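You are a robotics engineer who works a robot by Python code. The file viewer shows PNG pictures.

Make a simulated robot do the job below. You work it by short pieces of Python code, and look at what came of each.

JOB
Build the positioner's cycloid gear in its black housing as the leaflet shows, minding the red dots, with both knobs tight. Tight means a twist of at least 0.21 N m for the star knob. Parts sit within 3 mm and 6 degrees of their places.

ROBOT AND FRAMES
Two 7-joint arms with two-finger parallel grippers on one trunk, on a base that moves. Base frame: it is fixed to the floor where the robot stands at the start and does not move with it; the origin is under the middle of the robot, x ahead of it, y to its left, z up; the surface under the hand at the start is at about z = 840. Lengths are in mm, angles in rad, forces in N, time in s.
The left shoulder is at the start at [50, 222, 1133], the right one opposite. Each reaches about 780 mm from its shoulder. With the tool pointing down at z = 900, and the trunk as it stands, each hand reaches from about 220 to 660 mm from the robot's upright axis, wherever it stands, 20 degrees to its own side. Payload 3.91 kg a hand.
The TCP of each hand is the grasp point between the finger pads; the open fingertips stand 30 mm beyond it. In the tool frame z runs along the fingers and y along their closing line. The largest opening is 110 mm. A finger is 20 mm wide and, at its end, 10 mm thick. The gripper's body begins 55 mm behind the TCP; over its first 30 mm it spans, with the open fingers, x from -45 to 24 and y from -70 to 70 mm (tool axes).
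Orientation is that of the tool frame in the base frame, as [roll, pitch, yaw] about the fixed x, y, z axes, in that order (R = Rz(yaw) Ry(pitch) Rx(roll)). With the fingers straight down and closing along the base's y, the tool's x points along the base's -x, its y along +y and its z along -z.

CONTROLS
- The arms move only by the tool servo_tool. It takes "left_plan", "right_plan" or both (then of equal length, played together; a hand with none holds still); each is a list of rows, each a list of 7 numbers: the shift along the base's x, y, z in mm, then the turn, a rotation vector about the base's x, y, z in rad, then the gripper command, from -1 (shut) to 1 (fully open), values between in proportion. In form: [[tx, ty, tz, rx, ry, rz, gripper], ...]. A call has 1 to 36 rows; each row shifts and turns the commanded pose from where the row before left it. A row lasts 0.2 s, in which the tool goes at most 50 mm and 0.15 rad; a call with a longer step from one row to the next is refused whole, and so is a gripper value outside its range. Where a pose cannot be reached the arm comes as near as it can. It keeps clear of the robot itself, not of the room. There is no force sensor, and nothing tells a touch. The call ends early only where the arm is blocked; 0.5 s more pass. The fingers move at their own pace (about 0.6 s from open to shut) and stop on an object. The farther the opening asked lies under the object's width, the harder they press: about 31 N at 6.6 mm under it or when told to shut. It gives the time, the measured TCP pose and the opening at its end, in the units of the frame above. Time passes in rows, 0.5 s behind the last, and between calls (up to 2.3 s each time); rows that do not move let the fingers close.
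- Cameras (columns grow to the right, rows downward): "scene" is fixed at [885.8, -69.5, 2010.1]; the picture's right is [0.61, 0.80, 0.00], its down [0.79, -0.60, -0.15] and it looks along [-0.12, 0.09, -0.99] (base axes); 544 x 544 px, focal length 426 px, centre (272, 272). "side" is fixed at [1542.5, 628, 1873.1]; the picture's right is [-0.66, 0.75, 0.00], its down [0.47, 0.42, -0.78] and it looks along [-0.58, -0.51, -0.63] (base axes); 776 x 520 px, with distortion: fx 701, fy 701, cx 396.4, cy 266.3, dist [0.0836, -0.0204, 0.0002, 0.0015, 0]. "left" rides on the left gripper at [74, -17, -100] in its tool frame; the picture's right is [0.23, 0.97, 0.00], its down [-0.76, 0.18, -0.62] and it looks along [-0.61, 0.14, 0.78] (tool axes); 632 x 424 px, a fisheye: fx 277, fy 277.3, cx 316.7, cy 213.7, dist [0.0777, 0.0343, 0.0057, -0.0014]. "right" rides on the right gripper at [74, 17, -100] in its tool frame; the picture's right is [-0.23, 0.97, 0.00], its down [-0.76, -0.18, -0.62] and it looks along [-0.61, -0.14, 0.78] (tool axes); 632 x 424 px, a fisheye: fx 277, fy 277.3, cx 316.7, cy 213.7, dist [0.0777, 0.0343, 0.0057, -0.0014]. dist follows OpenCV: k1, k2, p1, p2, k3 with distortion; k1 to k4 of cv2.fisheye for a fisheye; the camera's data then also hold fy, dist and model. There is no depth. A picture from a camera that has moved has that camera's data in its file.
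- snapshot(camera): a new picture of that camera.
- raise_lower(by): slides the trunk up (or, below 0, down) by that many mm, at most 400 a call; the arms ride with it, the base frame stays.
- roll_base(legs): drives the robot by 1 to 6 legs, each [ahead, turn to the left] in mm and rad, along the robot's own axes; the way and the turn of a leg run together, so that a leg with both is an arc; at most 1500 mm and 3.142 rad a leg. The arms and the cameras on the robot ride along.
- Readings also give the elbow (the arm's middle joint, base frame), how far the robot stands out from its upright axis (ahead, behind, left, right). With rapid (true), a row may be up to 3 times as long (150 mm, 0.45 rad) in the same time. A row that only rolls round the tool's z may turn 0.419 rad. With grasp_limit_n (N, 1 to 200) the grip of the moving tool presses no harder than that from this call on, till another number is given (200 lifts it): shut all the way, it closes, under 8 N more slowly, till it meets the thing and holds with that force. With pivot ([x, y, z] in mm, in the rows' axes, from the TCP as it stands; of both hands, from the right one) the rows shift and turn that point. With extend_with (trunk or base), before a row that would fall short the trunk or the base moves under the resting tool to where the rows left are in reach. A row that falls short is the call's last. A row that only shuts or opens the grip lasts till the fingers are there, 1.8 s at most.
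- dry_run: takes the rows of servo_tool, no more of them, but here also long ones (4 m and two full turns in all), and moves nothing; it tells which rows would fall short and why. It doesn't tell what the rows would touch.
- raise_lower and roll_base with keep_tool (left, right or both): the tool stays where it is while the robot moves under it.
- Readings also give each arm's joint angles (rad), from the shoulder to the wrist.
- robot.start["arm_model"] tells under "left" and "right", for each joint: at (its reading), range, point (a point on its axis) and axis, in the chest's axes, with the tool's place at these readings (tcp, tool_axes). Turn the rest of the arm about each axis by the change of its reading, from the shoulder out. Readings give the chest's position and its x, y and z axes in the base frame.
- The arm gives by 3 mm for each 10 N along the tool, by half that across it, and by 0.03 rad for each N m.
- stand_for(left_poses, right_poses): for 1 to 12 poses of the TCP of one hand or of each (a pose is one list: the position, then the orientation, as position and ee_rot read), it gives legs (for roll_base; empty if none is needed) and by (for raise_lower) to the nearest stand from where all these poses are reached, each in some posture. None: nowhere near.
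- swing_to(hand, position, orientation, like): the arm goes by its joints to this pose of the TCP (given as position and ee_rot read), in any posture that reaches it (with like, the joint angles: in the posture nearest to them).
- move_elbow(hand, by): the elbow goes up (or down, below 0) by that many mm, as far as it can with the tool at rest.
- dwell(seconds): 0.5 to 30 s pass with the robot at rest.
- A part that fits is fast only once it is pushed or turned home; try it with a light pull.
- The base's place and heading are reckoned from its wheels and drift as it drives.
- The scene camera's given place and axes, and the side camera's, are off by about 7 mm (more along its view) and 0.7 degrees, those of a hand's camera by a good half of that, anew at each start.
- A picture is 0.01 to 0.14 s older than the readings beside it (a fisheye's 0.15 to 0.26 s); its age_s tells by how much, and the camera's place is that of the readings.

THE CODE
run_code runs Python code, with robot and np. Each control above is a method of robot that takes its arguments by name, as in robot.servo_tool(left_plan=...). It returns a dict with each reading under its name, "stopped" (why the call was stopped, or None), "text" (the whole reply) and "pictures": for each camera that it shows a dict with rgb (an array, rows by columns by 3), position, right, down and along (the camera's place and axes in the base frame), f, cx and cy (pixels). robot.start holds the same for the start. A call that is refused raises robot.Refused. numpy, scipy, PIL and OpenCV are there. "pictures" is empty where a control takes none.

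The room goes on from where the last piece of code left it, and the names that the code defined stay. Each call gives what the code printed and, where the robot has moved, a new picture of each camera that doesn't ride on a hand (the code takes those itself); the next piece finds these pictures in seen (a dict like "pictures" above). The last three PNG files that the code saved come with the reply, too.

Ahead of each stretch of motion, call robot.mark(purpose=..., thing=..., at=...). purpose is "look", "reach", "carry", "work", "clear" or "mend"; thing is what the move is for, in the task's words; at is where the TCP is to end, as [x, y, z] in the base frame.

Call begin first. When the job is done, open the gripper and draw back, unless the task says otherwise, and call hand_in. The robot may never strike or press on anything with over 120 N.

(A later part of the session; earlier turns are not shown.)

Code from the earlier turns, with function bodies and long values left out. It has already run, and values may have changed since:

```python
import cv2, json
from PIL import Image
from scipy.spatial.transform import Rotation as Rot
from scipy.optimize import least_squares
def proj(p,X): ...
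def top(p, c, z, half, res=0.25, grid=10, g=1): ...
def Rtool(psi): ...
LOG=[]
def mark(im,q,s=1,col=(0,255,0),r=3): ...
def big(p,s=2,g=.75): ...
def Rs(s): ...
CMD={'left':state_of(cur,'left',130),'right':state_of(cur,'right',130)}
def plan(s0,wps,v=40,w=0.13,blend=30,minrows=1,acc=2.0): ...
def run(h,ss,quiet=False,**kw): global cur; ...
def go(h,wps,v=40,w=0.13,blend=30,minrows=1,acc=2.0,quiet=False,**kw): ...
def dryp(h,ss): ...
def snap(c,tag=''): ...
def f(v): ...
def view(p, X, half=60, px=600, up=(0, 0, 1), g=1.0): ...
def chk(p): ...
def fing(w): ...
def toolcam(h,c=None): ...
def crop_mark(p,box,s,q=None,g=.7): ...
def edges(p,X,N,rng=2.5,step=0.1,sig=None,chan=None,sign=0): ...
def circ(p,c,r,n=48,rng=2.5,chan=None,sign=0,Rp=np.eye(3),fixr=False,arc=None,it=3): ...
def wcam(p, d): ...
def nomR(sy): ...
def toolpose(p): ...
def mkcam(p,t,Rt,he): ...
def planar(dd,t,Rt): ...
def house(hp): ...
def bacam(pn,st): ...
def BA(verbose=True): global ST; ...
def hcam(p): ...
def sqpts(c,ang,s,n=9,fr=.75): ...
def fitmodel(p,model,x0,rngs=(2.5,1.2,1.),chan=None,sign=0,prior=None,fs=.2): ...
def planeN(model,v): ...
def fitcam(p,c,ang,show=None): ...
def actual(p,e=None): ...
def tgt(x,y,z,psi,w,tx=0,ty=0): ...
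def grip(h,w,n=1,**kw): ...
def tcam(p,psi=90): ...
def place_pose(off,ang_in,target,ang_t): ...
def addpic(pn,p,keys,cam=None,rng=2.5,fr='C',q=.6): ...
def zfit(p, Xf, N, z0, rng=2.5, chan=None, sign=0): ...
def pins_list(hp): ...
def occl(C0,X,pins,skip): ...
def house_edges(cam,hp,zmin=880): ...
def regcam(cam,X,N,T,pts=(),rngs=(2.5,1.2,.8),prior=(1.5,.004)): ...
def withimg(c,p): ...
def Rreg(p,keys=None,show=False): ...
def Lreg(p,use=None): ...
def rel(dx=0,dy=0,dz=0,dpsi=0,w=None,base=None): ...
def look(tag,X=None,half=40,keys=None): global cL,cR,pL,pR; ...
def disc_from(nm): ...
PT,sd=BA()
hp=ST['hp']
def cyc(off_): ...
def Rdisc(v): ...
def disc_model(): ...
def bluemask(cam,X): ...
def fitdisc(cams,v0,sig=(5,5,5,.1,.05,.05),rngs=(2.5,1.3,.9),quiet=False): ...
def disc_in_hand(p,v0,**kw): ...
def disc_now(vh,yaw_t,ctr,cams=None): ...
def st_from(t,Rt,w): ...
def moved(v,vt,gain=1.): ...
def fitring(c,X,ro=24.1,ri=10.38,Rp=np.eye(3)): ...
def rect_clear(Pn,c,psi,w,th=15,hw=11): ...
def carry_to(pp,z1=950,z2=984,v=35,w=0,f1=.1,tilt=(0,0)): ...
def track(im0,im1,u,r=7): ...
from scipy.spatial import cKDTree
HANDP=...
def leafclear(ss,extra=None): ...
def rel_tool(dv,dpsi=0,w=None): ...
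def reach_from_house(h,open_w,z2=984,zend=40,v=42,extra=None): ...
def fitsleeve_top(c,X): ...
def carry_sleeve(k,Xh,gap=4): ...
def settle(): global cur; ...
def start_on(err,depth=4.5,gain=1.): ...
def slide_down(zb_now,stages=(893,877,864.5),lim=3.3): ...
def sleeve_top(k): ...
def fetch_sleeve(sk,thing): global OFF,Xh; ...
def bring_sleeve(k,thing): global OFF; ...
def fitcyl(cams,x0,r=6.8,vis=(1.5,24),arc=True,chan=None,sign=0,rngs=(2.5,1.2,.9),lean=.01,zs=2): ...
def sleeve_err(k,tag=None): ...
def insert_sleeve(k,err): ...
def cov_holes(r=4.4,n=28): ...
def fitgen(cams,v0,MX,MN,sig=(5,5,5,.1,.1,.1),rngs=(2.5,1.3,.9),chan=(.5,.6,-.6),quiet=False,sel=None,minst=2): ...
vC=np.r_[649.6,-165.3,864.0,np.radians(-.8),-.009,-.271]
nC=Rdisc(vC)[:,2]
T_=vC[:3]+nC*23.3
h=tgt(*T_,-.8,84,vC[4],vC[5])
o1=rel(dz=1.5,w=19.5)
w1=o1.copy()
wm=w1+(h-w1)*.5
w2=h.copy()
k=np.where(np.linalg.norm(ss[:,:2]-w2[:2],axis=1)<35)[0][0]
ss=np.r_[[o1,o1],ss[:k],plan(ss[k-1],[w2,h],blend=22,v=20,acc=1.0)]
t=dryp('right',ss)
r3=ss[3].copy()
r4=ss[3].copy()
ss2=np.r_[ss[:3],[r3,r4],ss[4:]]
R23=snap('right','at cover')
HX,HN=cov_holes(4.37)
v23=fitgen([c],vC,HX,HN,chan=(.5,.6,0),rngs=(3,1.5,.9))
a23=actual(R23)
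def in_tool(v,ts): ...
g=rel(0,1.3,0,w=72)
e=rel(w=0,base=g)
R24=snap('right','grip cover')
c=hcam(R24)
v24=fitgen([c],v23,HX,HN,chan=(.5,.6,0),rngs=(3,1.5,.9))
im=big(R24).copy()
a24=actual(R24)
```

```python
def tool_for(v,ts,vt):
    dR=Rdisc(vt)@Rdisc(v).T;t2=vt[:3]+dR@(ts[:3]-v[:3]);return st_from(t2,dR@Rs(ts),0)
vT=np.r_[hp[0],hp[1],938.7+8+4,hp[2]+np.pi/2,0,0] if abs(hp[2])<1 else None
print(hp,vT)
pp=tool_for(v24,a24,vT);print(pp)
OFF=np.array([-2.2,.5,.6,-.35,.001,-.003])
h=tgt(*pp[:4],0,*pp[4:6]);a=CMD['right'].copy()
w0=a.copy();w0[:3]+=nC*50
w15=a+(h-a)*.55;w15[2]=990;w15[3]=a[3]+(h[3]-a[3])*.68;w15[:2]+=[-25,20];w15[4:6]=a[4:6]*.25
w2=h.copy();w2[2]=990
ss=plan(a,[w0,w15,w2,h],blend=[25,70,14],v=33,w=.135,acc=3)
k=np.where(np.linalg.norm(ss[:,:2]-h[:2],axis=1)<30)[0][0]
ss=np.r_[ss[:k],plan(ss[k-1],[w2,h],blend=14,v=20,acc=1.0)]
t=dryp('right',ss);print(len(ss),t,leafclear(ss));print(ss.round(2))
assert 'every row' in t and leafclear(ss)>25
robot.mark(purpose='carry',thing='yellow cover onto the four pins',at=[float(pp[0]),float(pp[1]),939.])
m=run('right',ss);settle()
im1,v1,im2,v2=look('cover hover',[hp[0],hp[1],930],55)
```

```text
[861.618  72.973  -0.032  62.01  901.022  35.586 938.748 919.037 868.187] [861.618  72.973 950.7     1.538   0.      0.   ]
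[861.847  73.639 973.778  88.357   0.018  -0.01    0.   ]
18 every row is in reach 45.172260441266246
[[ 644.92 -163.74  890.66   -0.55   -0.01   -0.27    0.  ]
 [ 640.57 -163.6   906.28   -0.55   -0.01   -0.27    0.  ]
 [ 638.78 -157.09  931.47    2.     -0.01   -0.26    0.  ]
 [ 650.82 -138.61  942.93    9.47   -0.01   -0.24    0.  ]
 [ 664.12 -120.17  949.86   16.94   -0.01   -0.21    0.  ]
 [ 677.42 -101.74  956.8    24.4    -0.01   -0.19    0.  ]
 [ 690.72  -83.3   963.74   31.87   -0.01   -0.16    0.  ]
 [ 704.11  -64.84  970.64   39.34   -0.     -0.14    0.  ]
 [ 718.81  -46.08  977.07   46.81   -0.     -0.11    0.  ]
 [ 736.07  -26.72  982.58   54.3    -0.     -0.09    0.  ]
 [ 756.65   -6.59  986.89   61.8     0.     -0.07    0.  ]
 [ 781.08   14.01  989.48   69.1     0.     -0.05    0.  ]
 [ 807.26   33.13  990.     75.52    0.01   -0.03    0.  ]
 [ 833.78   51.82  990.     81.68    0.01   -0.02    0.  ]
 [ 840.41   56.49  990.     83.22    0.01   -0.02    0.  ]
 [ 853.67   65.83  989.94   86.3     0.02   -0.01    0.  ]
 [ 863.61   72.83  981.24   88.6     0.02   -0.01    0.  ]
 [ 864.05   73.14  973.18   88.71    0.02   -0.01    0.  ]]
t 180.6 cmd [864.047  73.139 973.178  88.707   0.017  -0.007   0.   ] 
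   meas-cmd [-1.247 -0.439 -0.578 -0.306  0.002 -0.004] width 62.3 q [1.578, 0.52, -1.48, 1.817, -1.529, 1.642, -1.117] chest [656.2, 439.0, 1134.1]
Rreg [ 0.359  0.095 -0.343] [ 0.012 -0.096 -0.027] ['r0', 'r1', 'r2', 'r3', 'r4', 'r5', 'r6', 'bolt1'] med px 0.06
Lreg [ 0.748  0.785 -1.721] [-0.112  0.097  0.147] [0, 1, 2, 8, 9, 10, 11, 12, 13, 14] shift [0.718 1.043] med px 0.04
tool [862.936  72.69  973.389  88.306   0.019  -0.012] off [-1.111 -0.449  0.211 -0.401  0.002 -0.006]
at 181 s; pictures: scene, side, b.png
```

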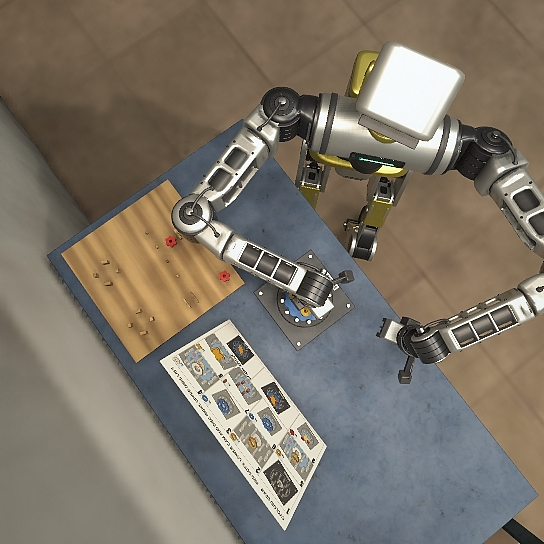

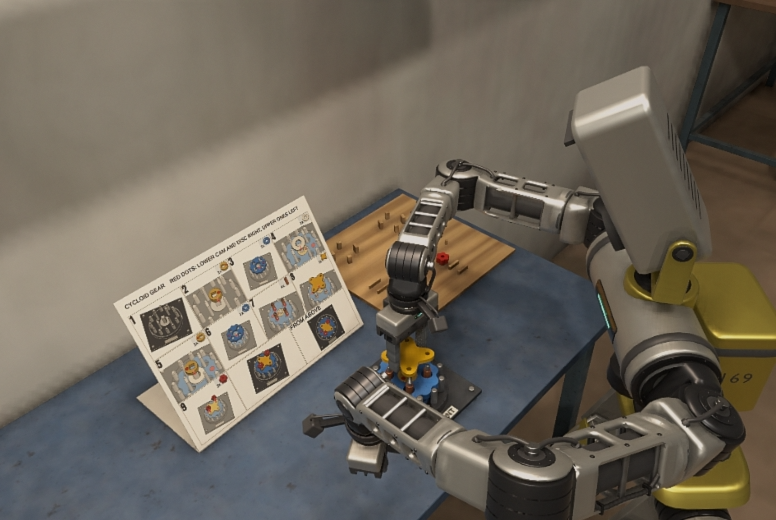

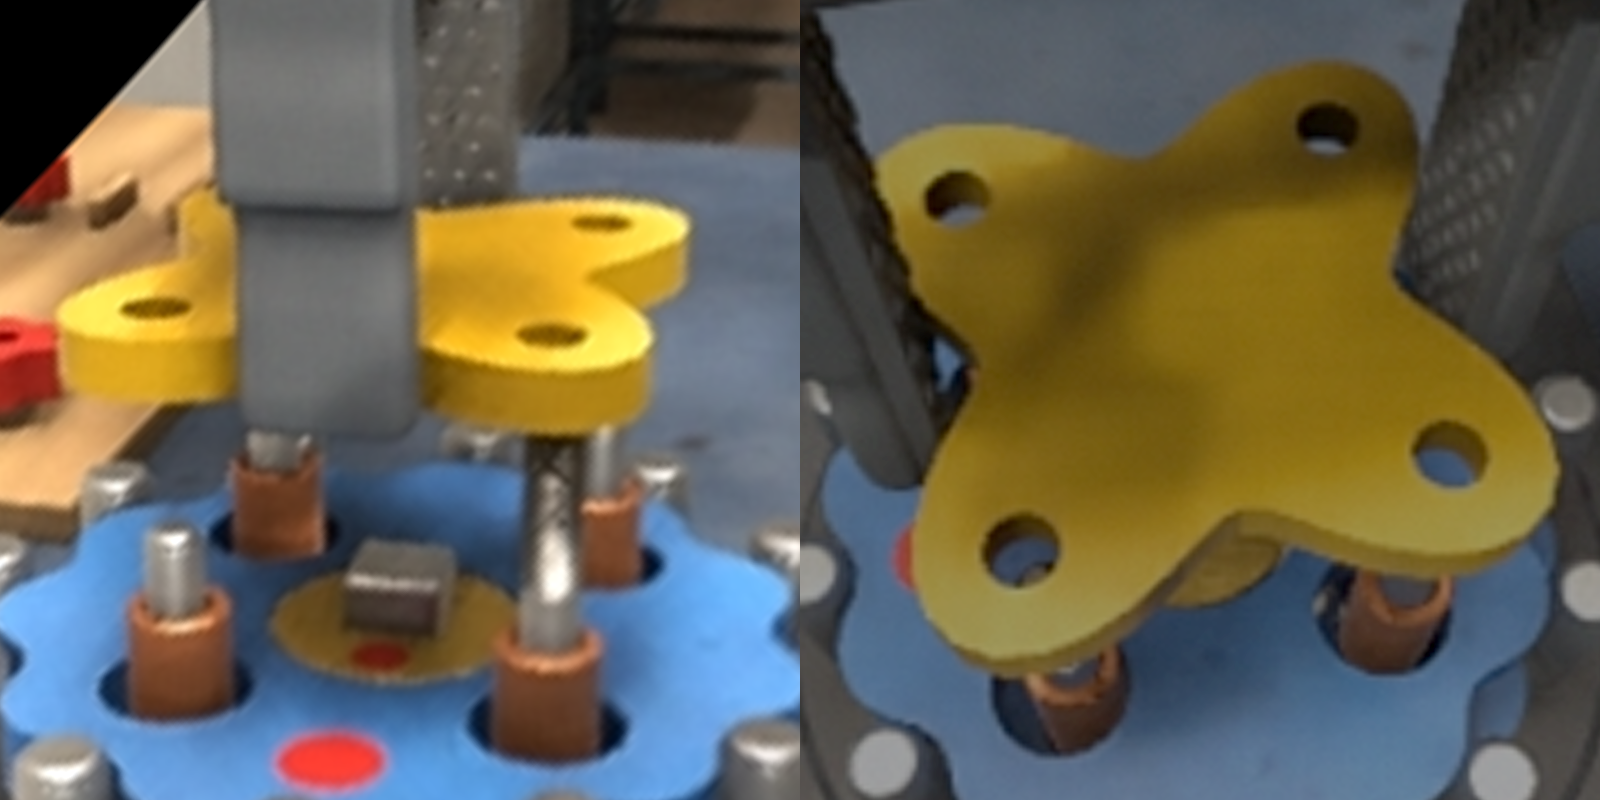

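```python
def cover_now(v0):
    ts=cR['tool']
    va=fitgen([cR],v0,HX,HN,chan=(.5,.6,-.3),rngs=(2.5,1.3,.9))
    def sel(c,X,N):
        if c is cR: return np.ones(len(X),bool)
        return ~((X[:,0]<hp[0])&(X[:,1]<hp[1]))
    vb=fitgen([cR,cL],va,HX,HN,chan=(.5,.6,-.3),rngs=(1.5,1.,.9),sel=sel)
    print(in_tool(va,ts),in_tool(vb,ts))
    im1,v1=view(cL,[hp[0],hp[1],vb[2]-10],50,800);im2,v2=view(cR,[hp[0],hp[1],vb[2]-10],55,800,g=.75)
    for im,v_ in((im1,v1),(im2,v2)):mark(im,proj(v_,vb[:3]+HX@Rdisc(vb).T),r=1)
    for k in('p0','p1','p2','p3'):
        for im,v_,c in((im1,v1,cL),(im2,v2,cR)):
            n=np.cross(PT[k]-c['position'],[0,0,1]);n/=np.linalg.norm(n);mark(im,proj(v_,[np.r_[PT[k][:2],z]+sg*4*n for sg in(-1,1) for z in np.arange(909,PT[k][2],2)]),r=1.,col=(255,0,255))
    Image.fromarray(np.hstack([im1,im2])).save('b.png')
    return va,vb
va,vb=cover_now(vT+[1,-1,0,0,0,0]);print(vb-vT,np.degrees(vb-vT)[3:])
```

```text
fit [862.754  72.064 950.174] yaw 88.11 tilt deg [0.194 0.024] n [107] med px 0.09
fit [862.742  72.044 950.096] yaw 88.15 tilt deg [ 0.135 -0.084] n [107, 84] med px 0.08
(array([-1.089, -0.434, 23.194]), array([ 0.696,  0.937, -0.202])) (array([-1.11 , -0.447, 23.271]), array([ 0.586,  0.992, -0.153]))
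[ 1.124 -0.929 -0.604  0.     0.002 -0.001] [ 0.007  0.135 -0.084]
at 181 s; pictures: b.png
```

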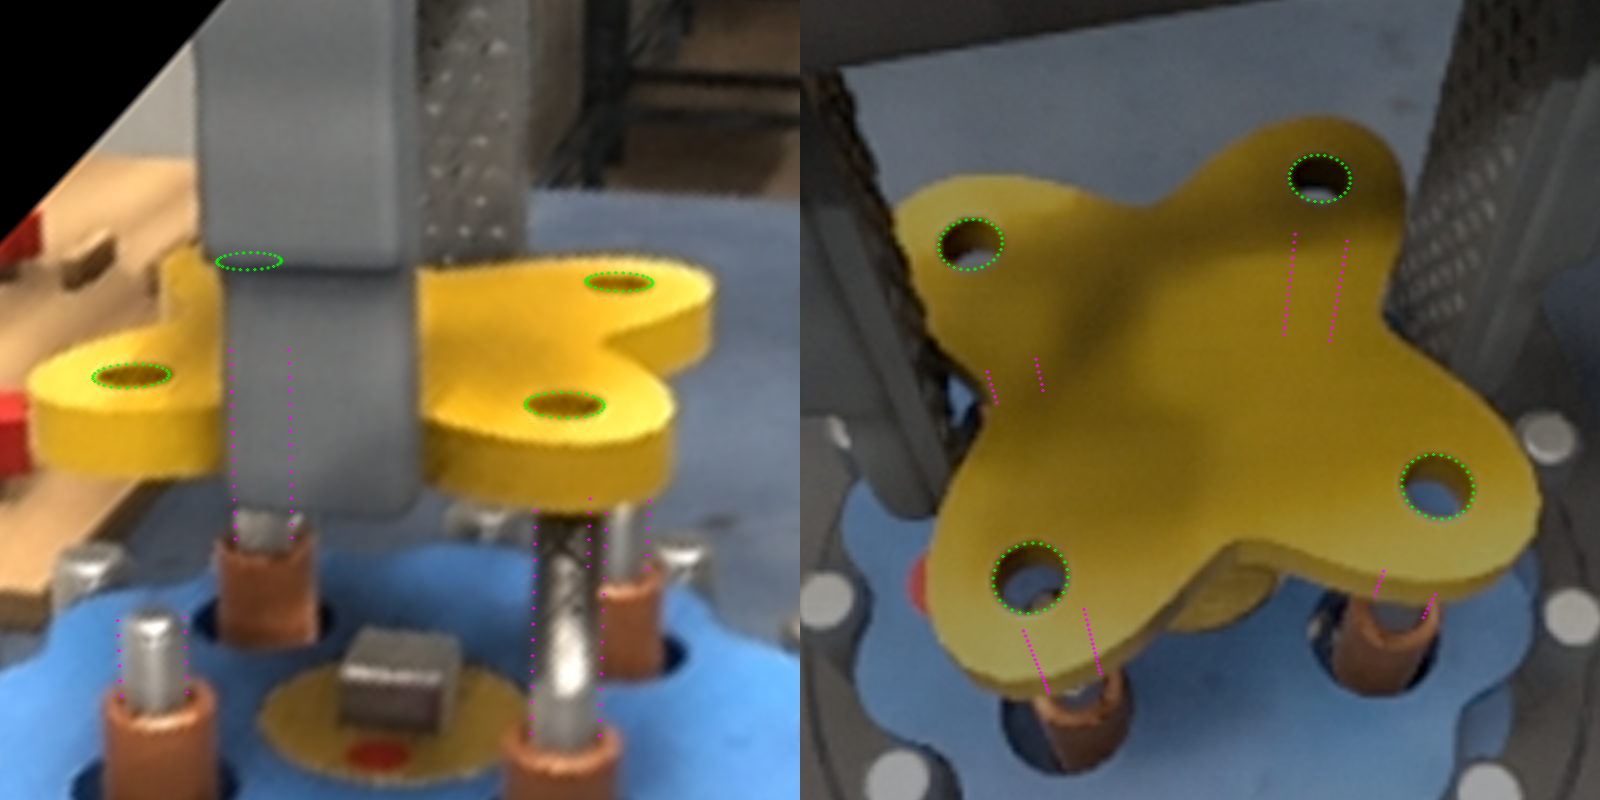

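```python
s1_=rel(-1.12,1.05,-.5)
m=run('right',[s1_,rel(dz=-1,base=s1_),rel(dz=-3.5,base=s1_),rel(dz=-7.5,base=s1_)]);settle()
look('cover start',[hp[0],hp[1],930],55)
va,vb=cover_now(vT+[0,0,-8.6,0,0,0]);print(vb-vT,np.degrees(vb-vT)[3:])
```

```text
t 182.2 cmd [862.927  74.189 965.178  88.707   0.017  -0.007   0.   ] 
   meas-cmd [-1.827 -0.289  0.722 -0.364  0.002 -0.007] width 62.3 q [1.564, 0.527, -1.489, 1.833, -1.546, 1.628, -1.11] chest [656.4, 438.9, 1134.1]
Rreg [ 0.021  0.108 -0.653] [-0.031 -0.013 -0.105] ['r0', 'r1', 'r2', 'r3', 'r4', 'r5', 'r6', 'p0', 'bolt1', 'bolt3'] med px 0.08
Lreg [ 1.162  0.508 -1.809] [-0.074  0.128  0.124] [0, 1, 2, 8, 9, 10, 11, 12, 13, 14] shift [0.785 1.241] med px 0.04
tool [860.994  73.936 965.484  88.291   0.017  -0.014] off [-1.933 -0.253  0.306 -0.416  0.    -0.007]
fit [860.877  73.324 942.325] yaw 88.11 tilt deg [ 0.06  -0.102] n [110] med px 0.11
fit [860.871  73.323 942.312] yaw 88.14 tilt deg [ 0.005 -0.193] n [110, 84] med px 0.07
(array([-1.02 , -0.41 , 23.141]), array([ 0.669,  0.94 , -0.18 ])) (array([-1.022, -0.416, 23.154]), array([ 0.577,  0.992, -0.151]))
[-0.747  0.35  -8.388 -0.     0.    -0.003] [-0.008  0.005 -0.193]
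at 183 s; pictures: scene, side, b.png
```

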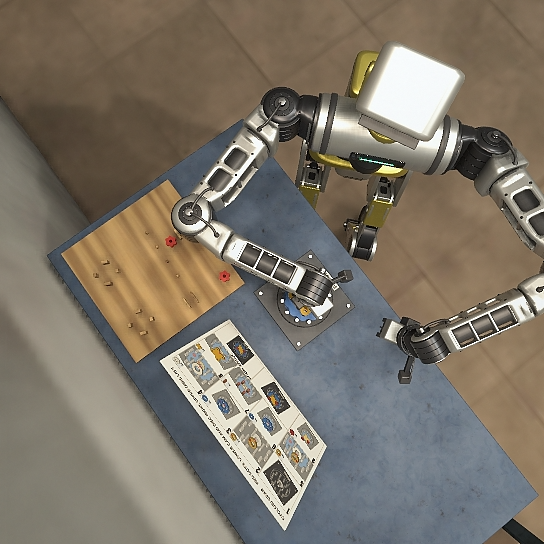

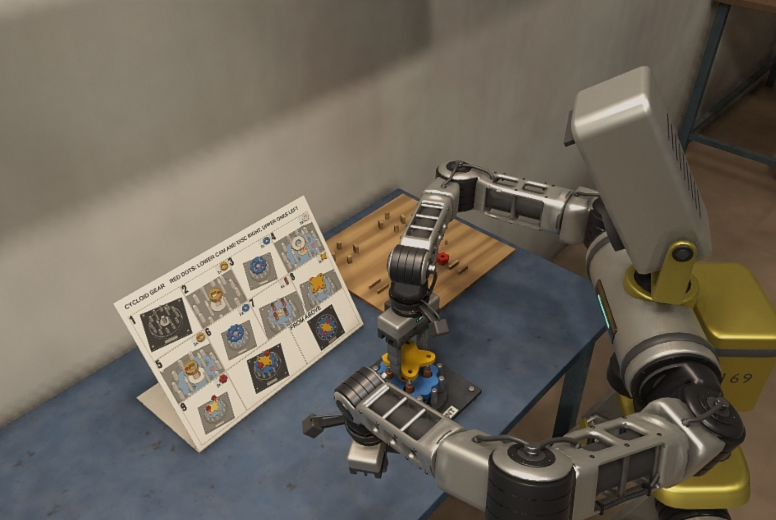

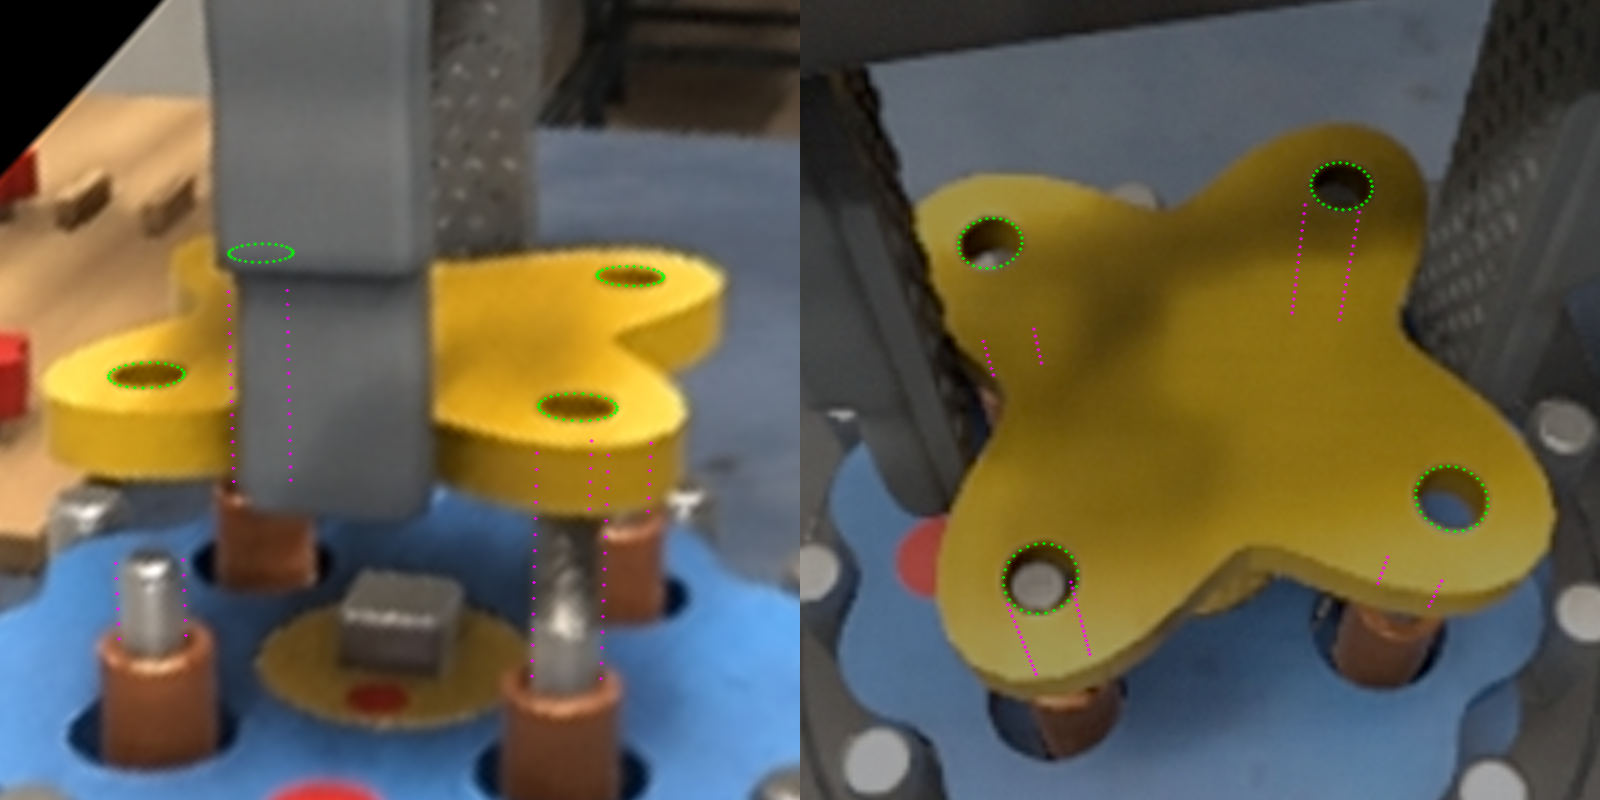

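```python
e=rel(.6,-.2,-5);z0=CMD['right'][2]-934.3
e2=e.copy();e2[2]=z0+914.5
m=go('right',[e,e2],v=7,acc=1,blend=2,quiet=True);lag=m[2]-e2[2];print(lag,(m-e2)[:6])
if lag<3.3:
    robot.mark(purpose='work',thing='press the yellow cover onto the sleeves',at=[861.8,73.6,939.])
    e3=e2.copy();e3[2]=z0+904.8
    m=go('right',[e3],v=5,acc=1);settle()
look('cover down',[hp[0],hp[1],915],55)
vF=vT.copy();vF[2]=916
ts=cR['tool'];va,vb=cover_now(np.r_[hp[:2],ts[2]-23.1,vT[3:]]);print(vb-vF,np.degrees(vb-vF)[3:])
```

```text
0.22217938463256814 [-3.527 -1.289  0.222 -0.306  0.002 -0.005]
t 184.6 cmd [863.527  73.989 935.678  88.707   0.017  -0.007   0.   ] 
   meas-cmd [-3.227 -0.889  4.522 -0.247  0.001 -0.002] width 62.3 q [1.518, 0.524, -1.52, 1.826, -1.597, 1.59, -1.115] chest [656.0, 439.5, 1134.3]
Rreg [ 0.32  -0.248 -1.359] [-0.008 -0.054 -0.133] ['r0', 'r1', 'r2', 'r3', 'r4', 'r5', 'r6', 'r9', 'r10', 'p0', 'p1', 'bolt1'] med px 0.10
Lreg [ 0.837  0.706 -1.521] [-0.075  0.089  0.101] [0, 1, 2, 8, 9, 10, 11, 12, 13, 14] shift [0.82  0.849] med px 0.06
tool [861.261  73.613 939.757  88.293   0.017  -0.009] off [-2.266 -0.376  4.079 -0.415 -0.    -0.002]
fit [861.057  73.026 916.77 ] yaw 88.20 tilt deg [ 0.051 -0.149] n [95] med px 0.23
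fit [861.039  72.933 916.59 ] yaw 88.15 tilt deg [-0.293  0.316] n [96, 62] med px 0.18
(array([-0.987, -0.383, 22.971]), array([ 0.34 ,  0.928, -0.096])) (array([-1.084, -0.4  , 23.149]), array([ 0.794,  1.286, -0.14 ]))
[-0.579 -0.04   0.59   0.    -0.005  0.006] [ 0.008 -0.293  0.316]
at 185 s; pictures: scene, side, b.png
```

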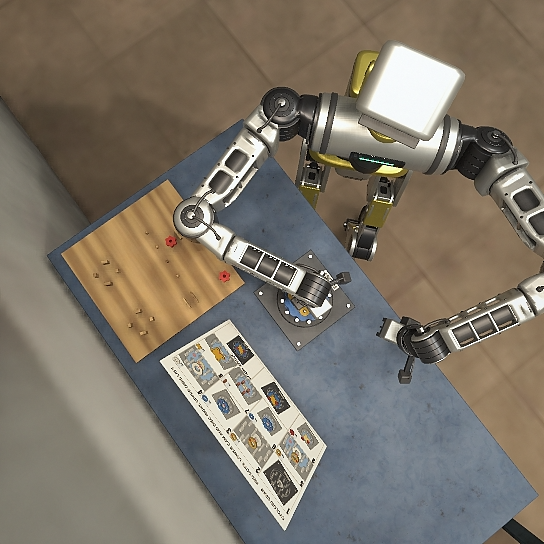

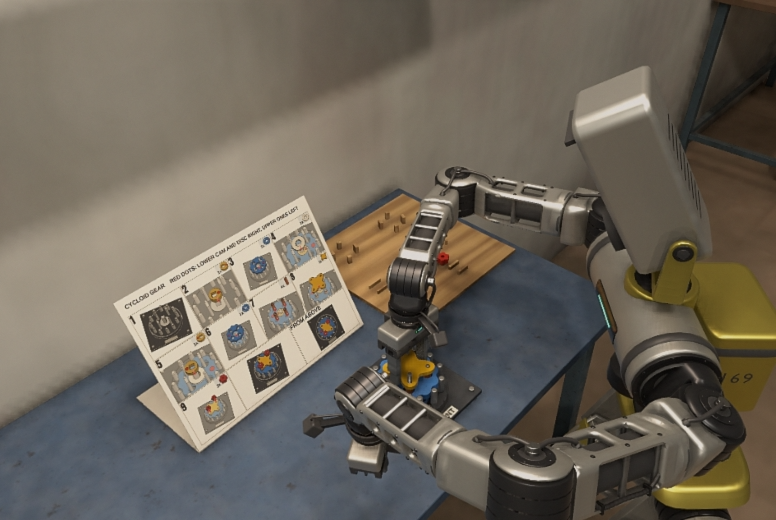

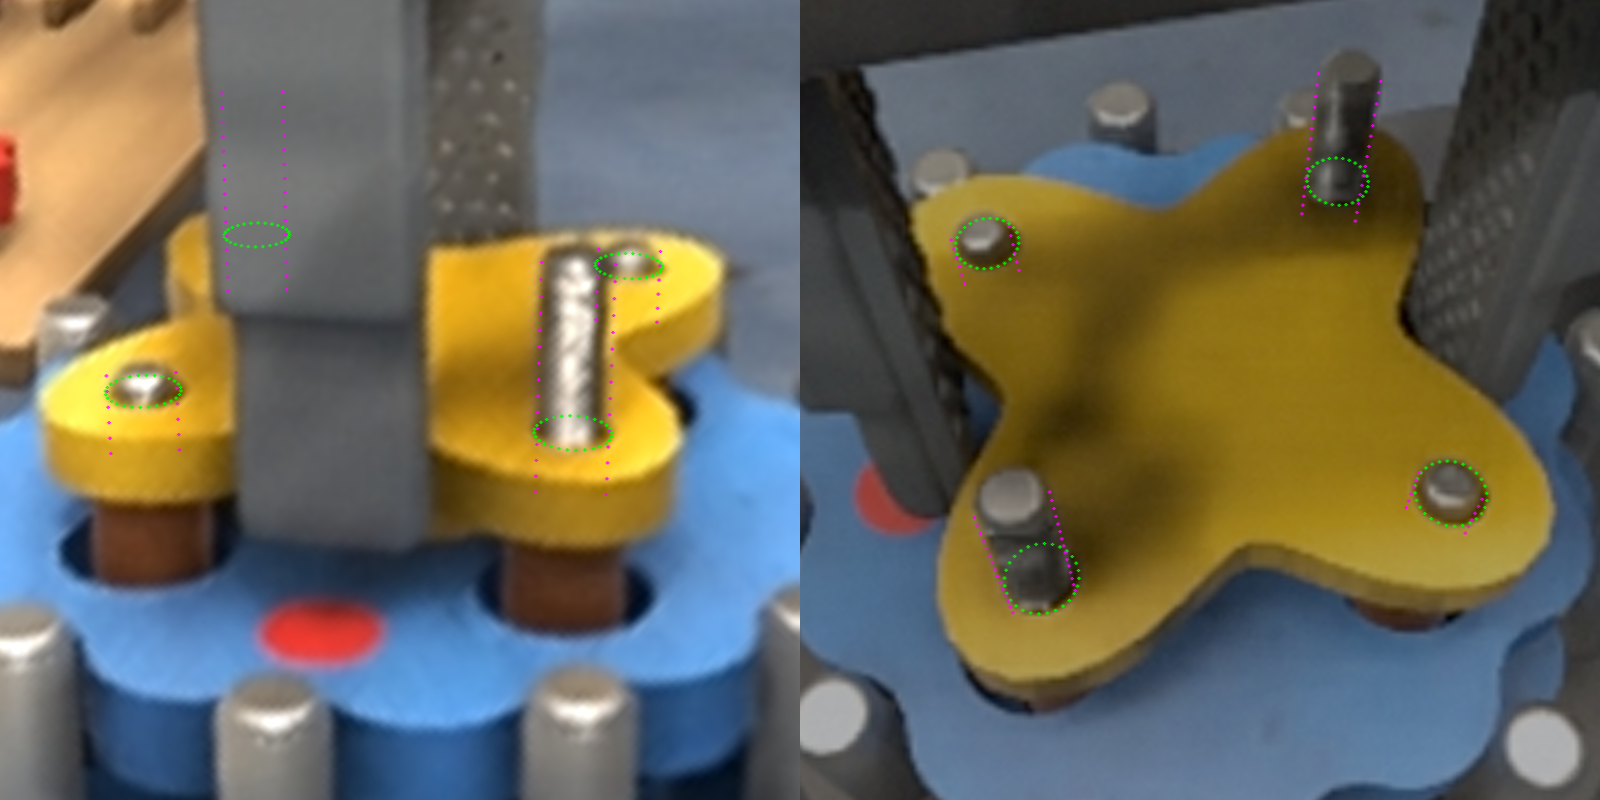

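```python
ims=[]
for i,kk in ((97,'knob1'),(91,'knob1'),(85,'knob1'),(37,'knob1'),(22,'knob1'),(46,'knob1'),(103,'knob2'),(46,'knob2'),(59,'knob2'),(61,'knob2'),(5,'knob2'),(22,'knob2')):
    p=LOG[i];im,v_=view(hcam(p),PT[kk]-[0,0,10],26,400,g=.6);cv2.putText(im,str(i),(5,20),0,.6,(0,255,0),2);ims.append(im)
Image.fromarray(np.vstack([np.hstack(ims[i:i+4]) for i in(0,4,8)])).save('a.png')
a=top(hcam(LOG[97]),PT['knob1'][:2]+[0,15],868.3,40,.1);b=top(hcam(R23),PT['knob2'][:2],868.3,40,.1)
Image.fromarray(np.hstack([a,b])).save('b.png')
```

```text
at 185 s; pictures: a.png, b.png
```

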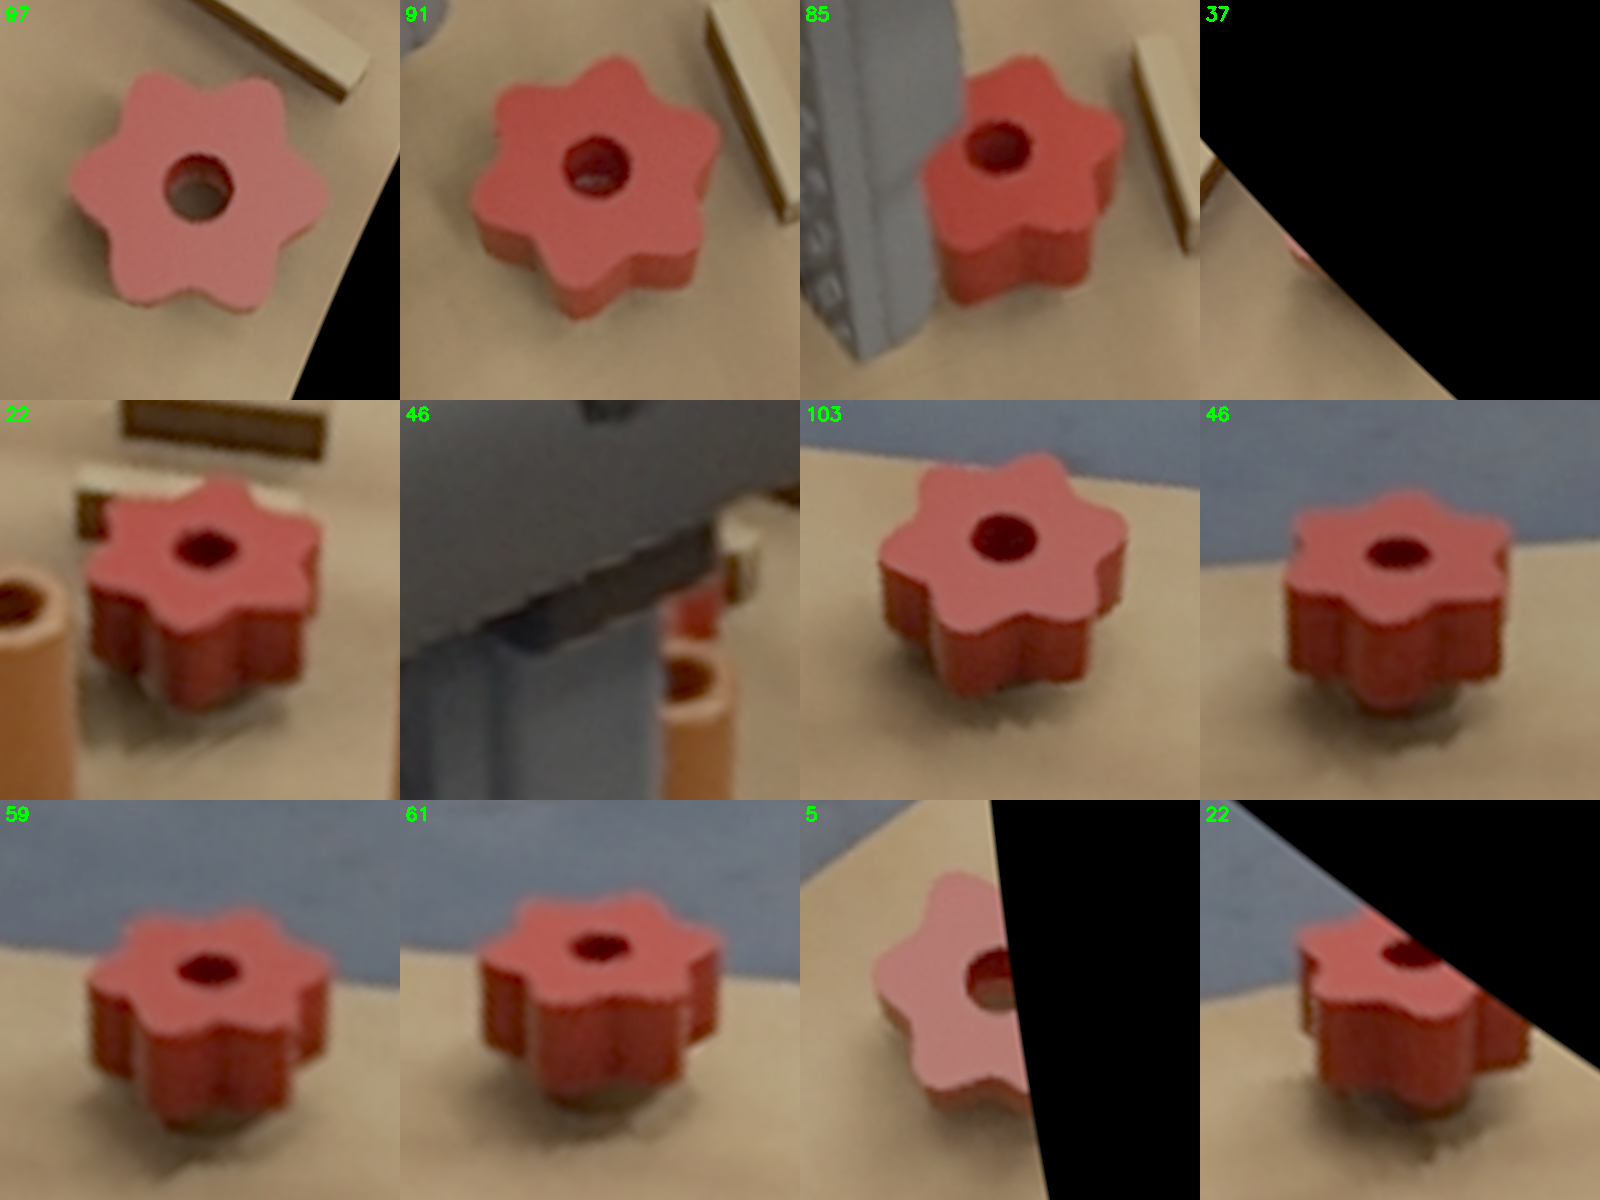

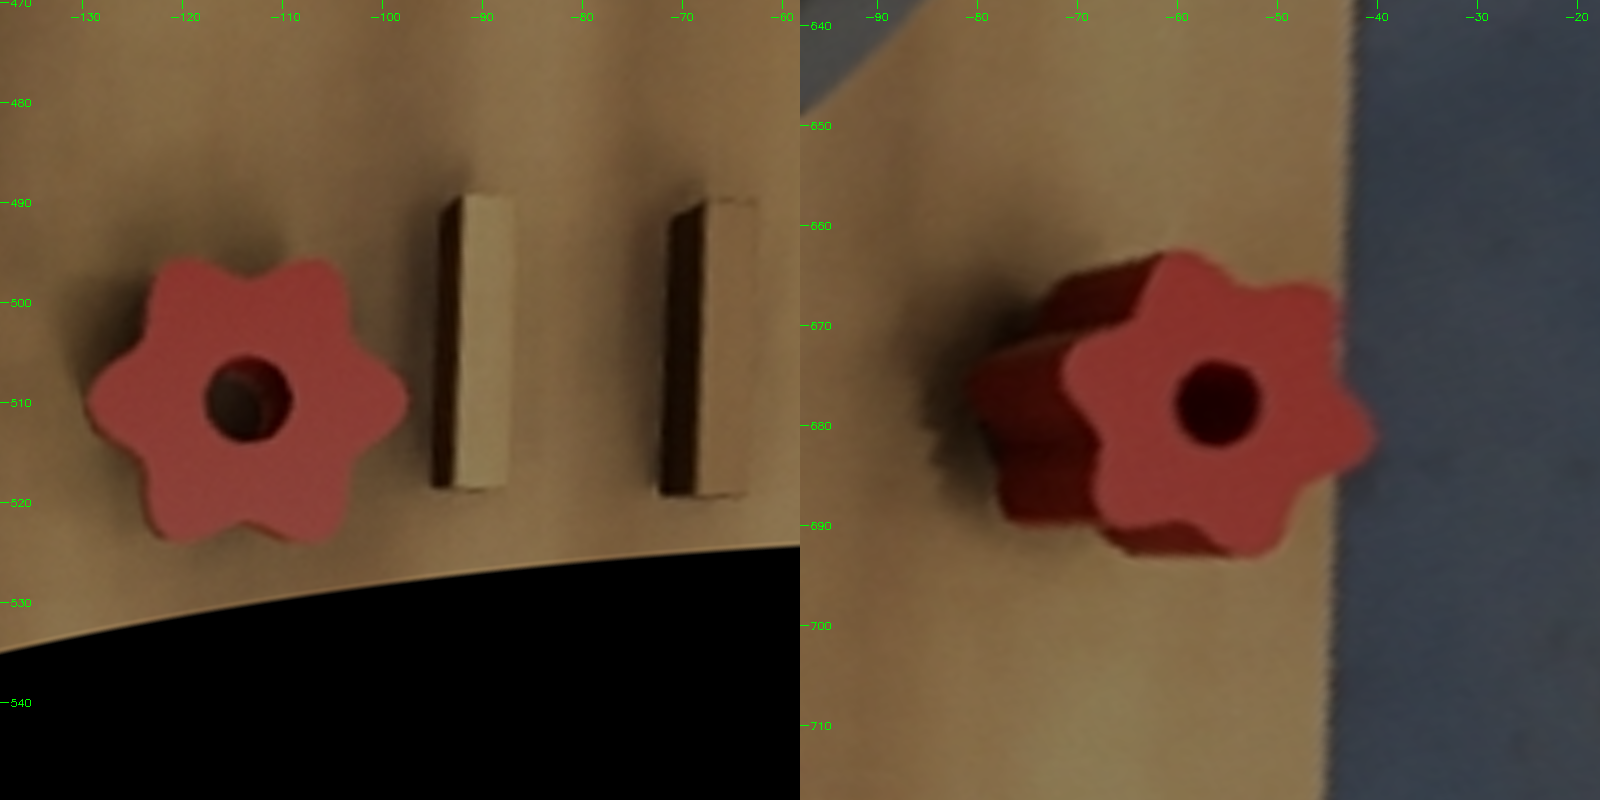

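```python
c=hcam(LOG[97]);rr=circ(c,np.r_[509.7,-113.3,868.3],4.35,chan=(1,0,0),sign=1,rng=1.5);print(rr);kc=rr[0]
th=np.radians(np.arange(0,360,2.));Uv=np.c_[np.cos(th),np.sin(th),0*th]
r0=14.1+1.9*np.cos(6*(th-np.pi/2))
off,st,_=edges(c,kc+r0[:,None]*Uv,Uv,2,chan=(-1,1.2,0),sign=1);r1=r0+off
def kr(t,a): return a[0]+a[1]*np.cos(6*t)+a[2]*np.cos(12*t)
s=least_squares(lambda a:kr(th-a[3],a)+a[4]*np.cos(th)+a[5]*np.sin(th)-r1,[14,2,0,np.pi/2,0,0],loss='cauchy',f_scale=.2);print(s.x,np.median(np.abs(s.fun)));KA=s.x[:3]
t_=np.radians(np.arange(0,360,4.));Pk=np.c_[kr(t_,KA)*np.cos(t_),kr(t_,KA)*np.sin(t_),0*t_];Tk=np.roll(Pk,-1,0)-np.roll(Pk,1,0);Nk=np.c_[Tk[:,1],-Tk[:,0],0*t_];Nk/=np.linalg.norm(Nk,axis=1,keepdims=True)
a_=np.arange(30)*2*np.pi/30;Uh=np.c_[np.cos(a_),np.sin(a_),0*a_]
KX=np.r_[Pk,4.35*Uh];KN=np.r_[Nk,-Uh]   # normals point from the red top face outward
print('across flats',2*Pk[:,1].max(),'lobe contact x',Pk[Pk[:,1].argmax()])
def fitknob(cams,v0,sig=(5,5,5,.3,.01,.01),rngs=(2,1.2,.8),sel=None,quiet=False): return fitgen(cams,v0,KX,KN,sig=sig,rngs=rngs,chan=(-1,.3,.3),sel=sel,quiet=quiet)
vK1=fitknob([c],np.r_[kc,np.pi/2,0,0]);vK2=fitknob([hcam(R23)],np.r_[677.8,-56,868.3,np.radians(78.7),0,0])
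print(HANDP.min(0),HANDP.max(0),len(HANDP))
sL=CMD['left'];PLh=sL[:3]+HANDP*[1,-1,1]@Rs(sL).T;TL=cKDTree(PLh)
for k in('p0','p2'):
    print(k,[(ps,int(TL.query(np.r_[PT[k][:2],z]+HANDP@Rtool(ps).T)[0].min())) for z in(965,) for ps in range(195,-150,-30)])
print(cL['position'])
```

```text
(array([ 509.783, -113.468,  868.3  ]), np.float64(4.322573813861465), np.float64(0.026760496734934334), np.float64(1.0))
[14.162  1.801  0.009  1.562  0.137 -0.159] 0.11790345109197453
across flats 28.49494562360592 lobe contact x [-5.756 14.247  0.   ]
fit [ 509.694 -113.303  867.194] yaw 89.83 tilt deg [ 0.174 -0.044] n [120] med px 0.10
fit [677.826 -56.11  868.574] yaw 75.38 tilt deg [0.237 0.753] n [120] med px 0.12
[ -55.  -70. -200.] [112.  70.  33.] 38
p0 [(195, 76), (165, 52), (135, 52), (105, 62), (75, 43), (45, 40), (15, 41), (-15, 63), (-45, 66), (-75, 53), (-105, 53), (-135, 68)]
p2 [(195, 140), (165, 123), (135, 118), (105, 127), (75, 96), (45, 86), (15, 95), (-15, 128), (-45, 125), (-75, 123), (-105, 117), (-135, 139)]
[1127.075  120.802 1033.688]
at 185 s; pictures: none, as the robot has not moved
```

```python
OFF=np.array([-2.6,-.3,1.0,-.3,0,0])
def reach_knob(vK,psi,open_w,dz0,thing,ztop=986):
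    h=tgt(vK[0],vK[1],868.3+21.8,psi,44)
    a=CMD['right'].copy();o1=rel(dz=dz0,w=open_w)
    w1=o1.copy();w1[2]=ztop;w1[4:6]=0
    wm=w1+(h-w1)*.45;wm[2]=ztop-2
    w2=h.copy();w2[2]+=35
    up=plan(o1,[w1],v=26,acc=1)
    ss=plan(w1,[wm,w2,h],blend=[60,22],v=38,w=.14,acc=1.5)
    k=np.where(np.linalg.norm(ss[:,:2]-h[:2],axis=1)<35)[0][0]
    return np.r_[[o1,o1],up,ss[:k],plan(ss[k-1],[w2,h],blend=22,v=20,acc=1.0)],h
ss,h=reach_knob(vK2,75.4,71,3.5,'star knob')
t=dryp('right',ss);print(len(ss),t,leafclear(ss));print(ss.round(2));assert 'every row' in t and leafclear(ss)>25
robot.mark(purpose='reach',thing='first star knob',at=[677.8,-56.1,890.])
run('right',ss);settle()
R25=snap('right','at knob2');a25=actual(R25);c=hcam(R25)
v25=fitknob([c],vK2,rngs=(3,1.5,.8));print(a25,in_tool(v25,a25))
im=big(R25).copy();mark(im,proj(c,v25[:3]+KX@Rdisc(v25).T),2,r=.6);Image.fromarray(im).save('a.png')
pL=snap('left','cover in');cL=Lreg(pL);Image.fromarray(view(cL,[hp[0],hp[1],910],70,1000)[0]).save('b.png')
```

```text
17 every row is in reach 64.41144075292048
[[863.53  73.99 939.18  88.71   0.02  -0.01  71.  ]
 [863.53  73.99 939.18  88.71   0.02  -0.01  71.  ]
 [863.53  73.99 950.88  88.71   0.01  -0.    71.  ]
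 [863.53  73.99 974.29  88.71   0.    -0.    71.  ]
 [863.53  73.99 986.    88.71   0.     0.    71.  ]
 [853.85  67.13 985.77  88.02   0.     0.    69.57]
 [827.24  48.26 985.05  86.13   0.     0.    65.65]
 [798.36  27.79 981.64  84.08   0.     0.    61.39]
 [770.08   7.75 973.66  82.07   0.     0.    57.22]
 [742.93 -11.5  961.11  80.14   0.     0.    53.22]
 [716.76 -30.06 945.71  78.28   0.     0.    49.36]
 [710.88 -34.22 942.21  77.86   0.     0.    48.49]
 [699.12 -42.56 935.22  77.03   0.     0.    46.76]
 [688.2  -50.3  926.6   76.25   0.     0.    45.15]
 [681.59 -54.98 913.    75.78   0.     0.    44.17]
 [680.43 -55.81 897.11  75.7    0.     0.    44.  ]
 [680.43 -55.81 889.1   75.7    0.     0.    44.  ]]
t 189.1 cmd [680.426 -55.81  889.1    75.7     0.      0.     44.   ] 
   meas-cmd [-3.426 -0.39  -0.8   -0.242  0.003 -0.004] width 44.3 q [1.368, 1.192, -1.525, 1.97, -1.691, 1.466, -1.41] chest [657.0, 439.6, 1137.0]
fit [677.198 -58.744 867.191] yaw 75.13 tilt deg [0.234 0.551] n [116] med px 0.08
[677.067 -55.759 889.62   75.463   0.004  -0.005] (array([-2.965,  0.795, 22.418]), array([ 0.799,  0.19 , -0.33 ]))
Lreg [ 0.814  0.48  -1.237] [-0.061  0.039  0.089] [0, 1, 2, 8, 9, 10, 11, 12, 13] shift [0.8   1.056] med px 0.06
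at 190 s; pictures: scene, side, a.png, b.png
```

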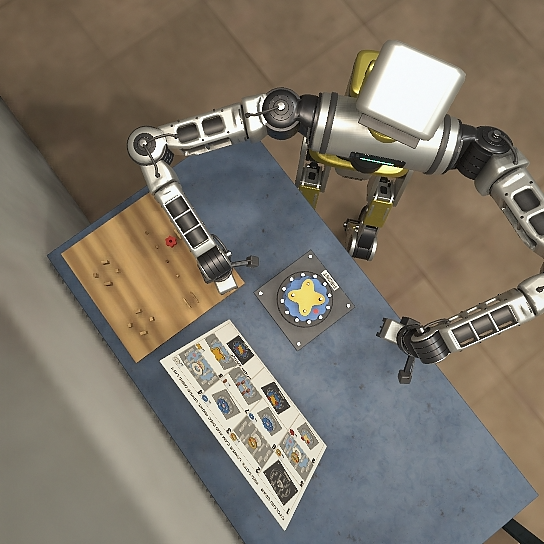

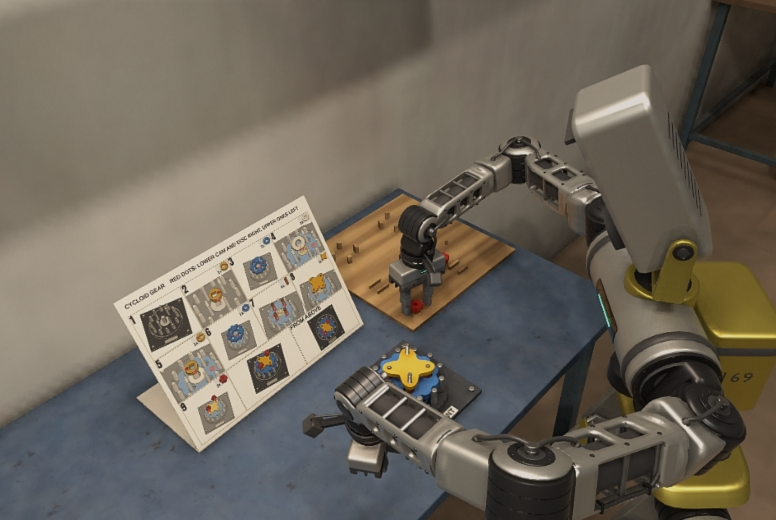

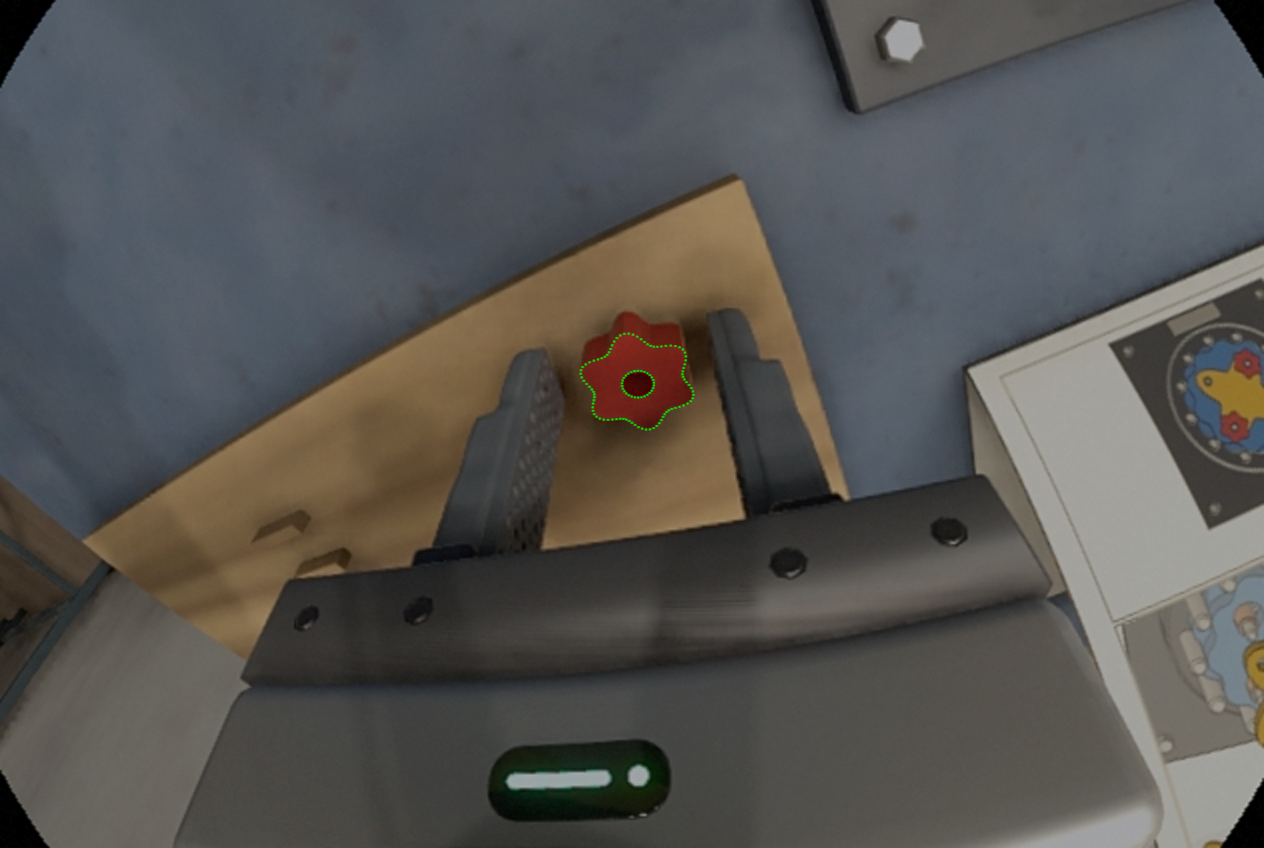

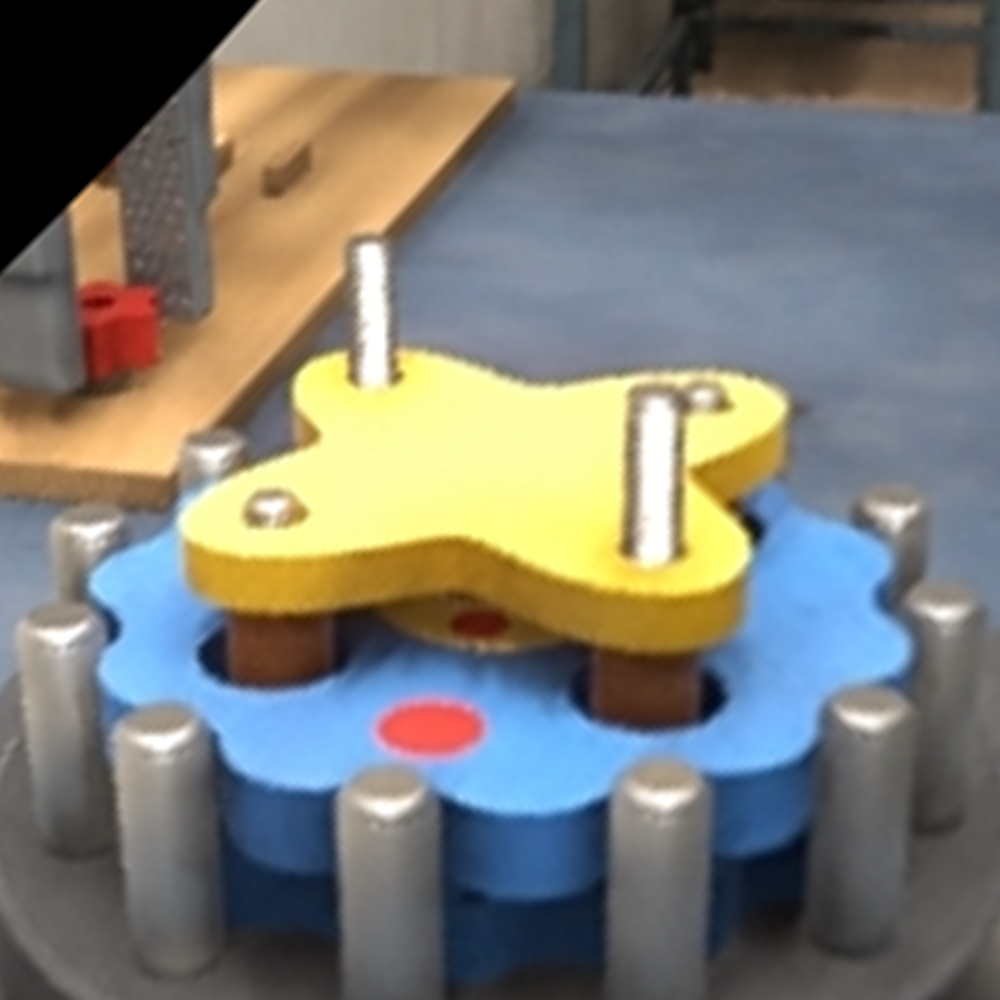

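```python
g=rel(.85,-1.5,0,dpsi=-.3,w=36);e=rel(w=0,base=g)
m=run('right',[g,e]);settle()
KX[:90]=Pk*0.992
R26=snap('right','grip knob2');a26=actual(R26);c=hcam(R26)
def knob_sel(ts):
    def sel(c,X,N):
        q=(X-ts[:3])@Rs(ts);return np.abs(q[:,1]+.4)<12.5
    return sel
v26=fitknob([c],v25+[0,0.5,1,0,0,0],rngs=(2.,1.2,.8),sel=knob_sel(a26));print(a26,in_tool(v26,a26))
im=big(R26).copy();mark(im,proj(c,v26[:3]+KX@Rdisc(v26).T),2,r=.6);Image.fromarray(cv2.resize(im[250:520,480:800],None,fx=3,fy=3,interpolation=cv2.INTER_CUBIC)).save('a.png')
```

```text
t 190.3 cmd [681.276 -57.31  889.1    75.4     0.      0.      0.   ] 
   meas-cmd [-1.276 -0.29  -0.3   -0.343  0.005 -0.004] width 26.1 q [1.37, 1.185, -1.524, 1.96, -1.689, 1.468, -1.407] chest [656.9, 439.6, 1137.0]
fit [678.308 -59.753 867.597] yaw 75.25 tilt deg [0.276 1.32 ] n [82] med px 0.14
[679.36  -57.808 889.609  75.15    0.002  -0.003] (array([-2.22 , -0.568, 22.004]), array([1.479, 0.252, 0.095]))
at 191 s; pictures: scene, side, a.png
```

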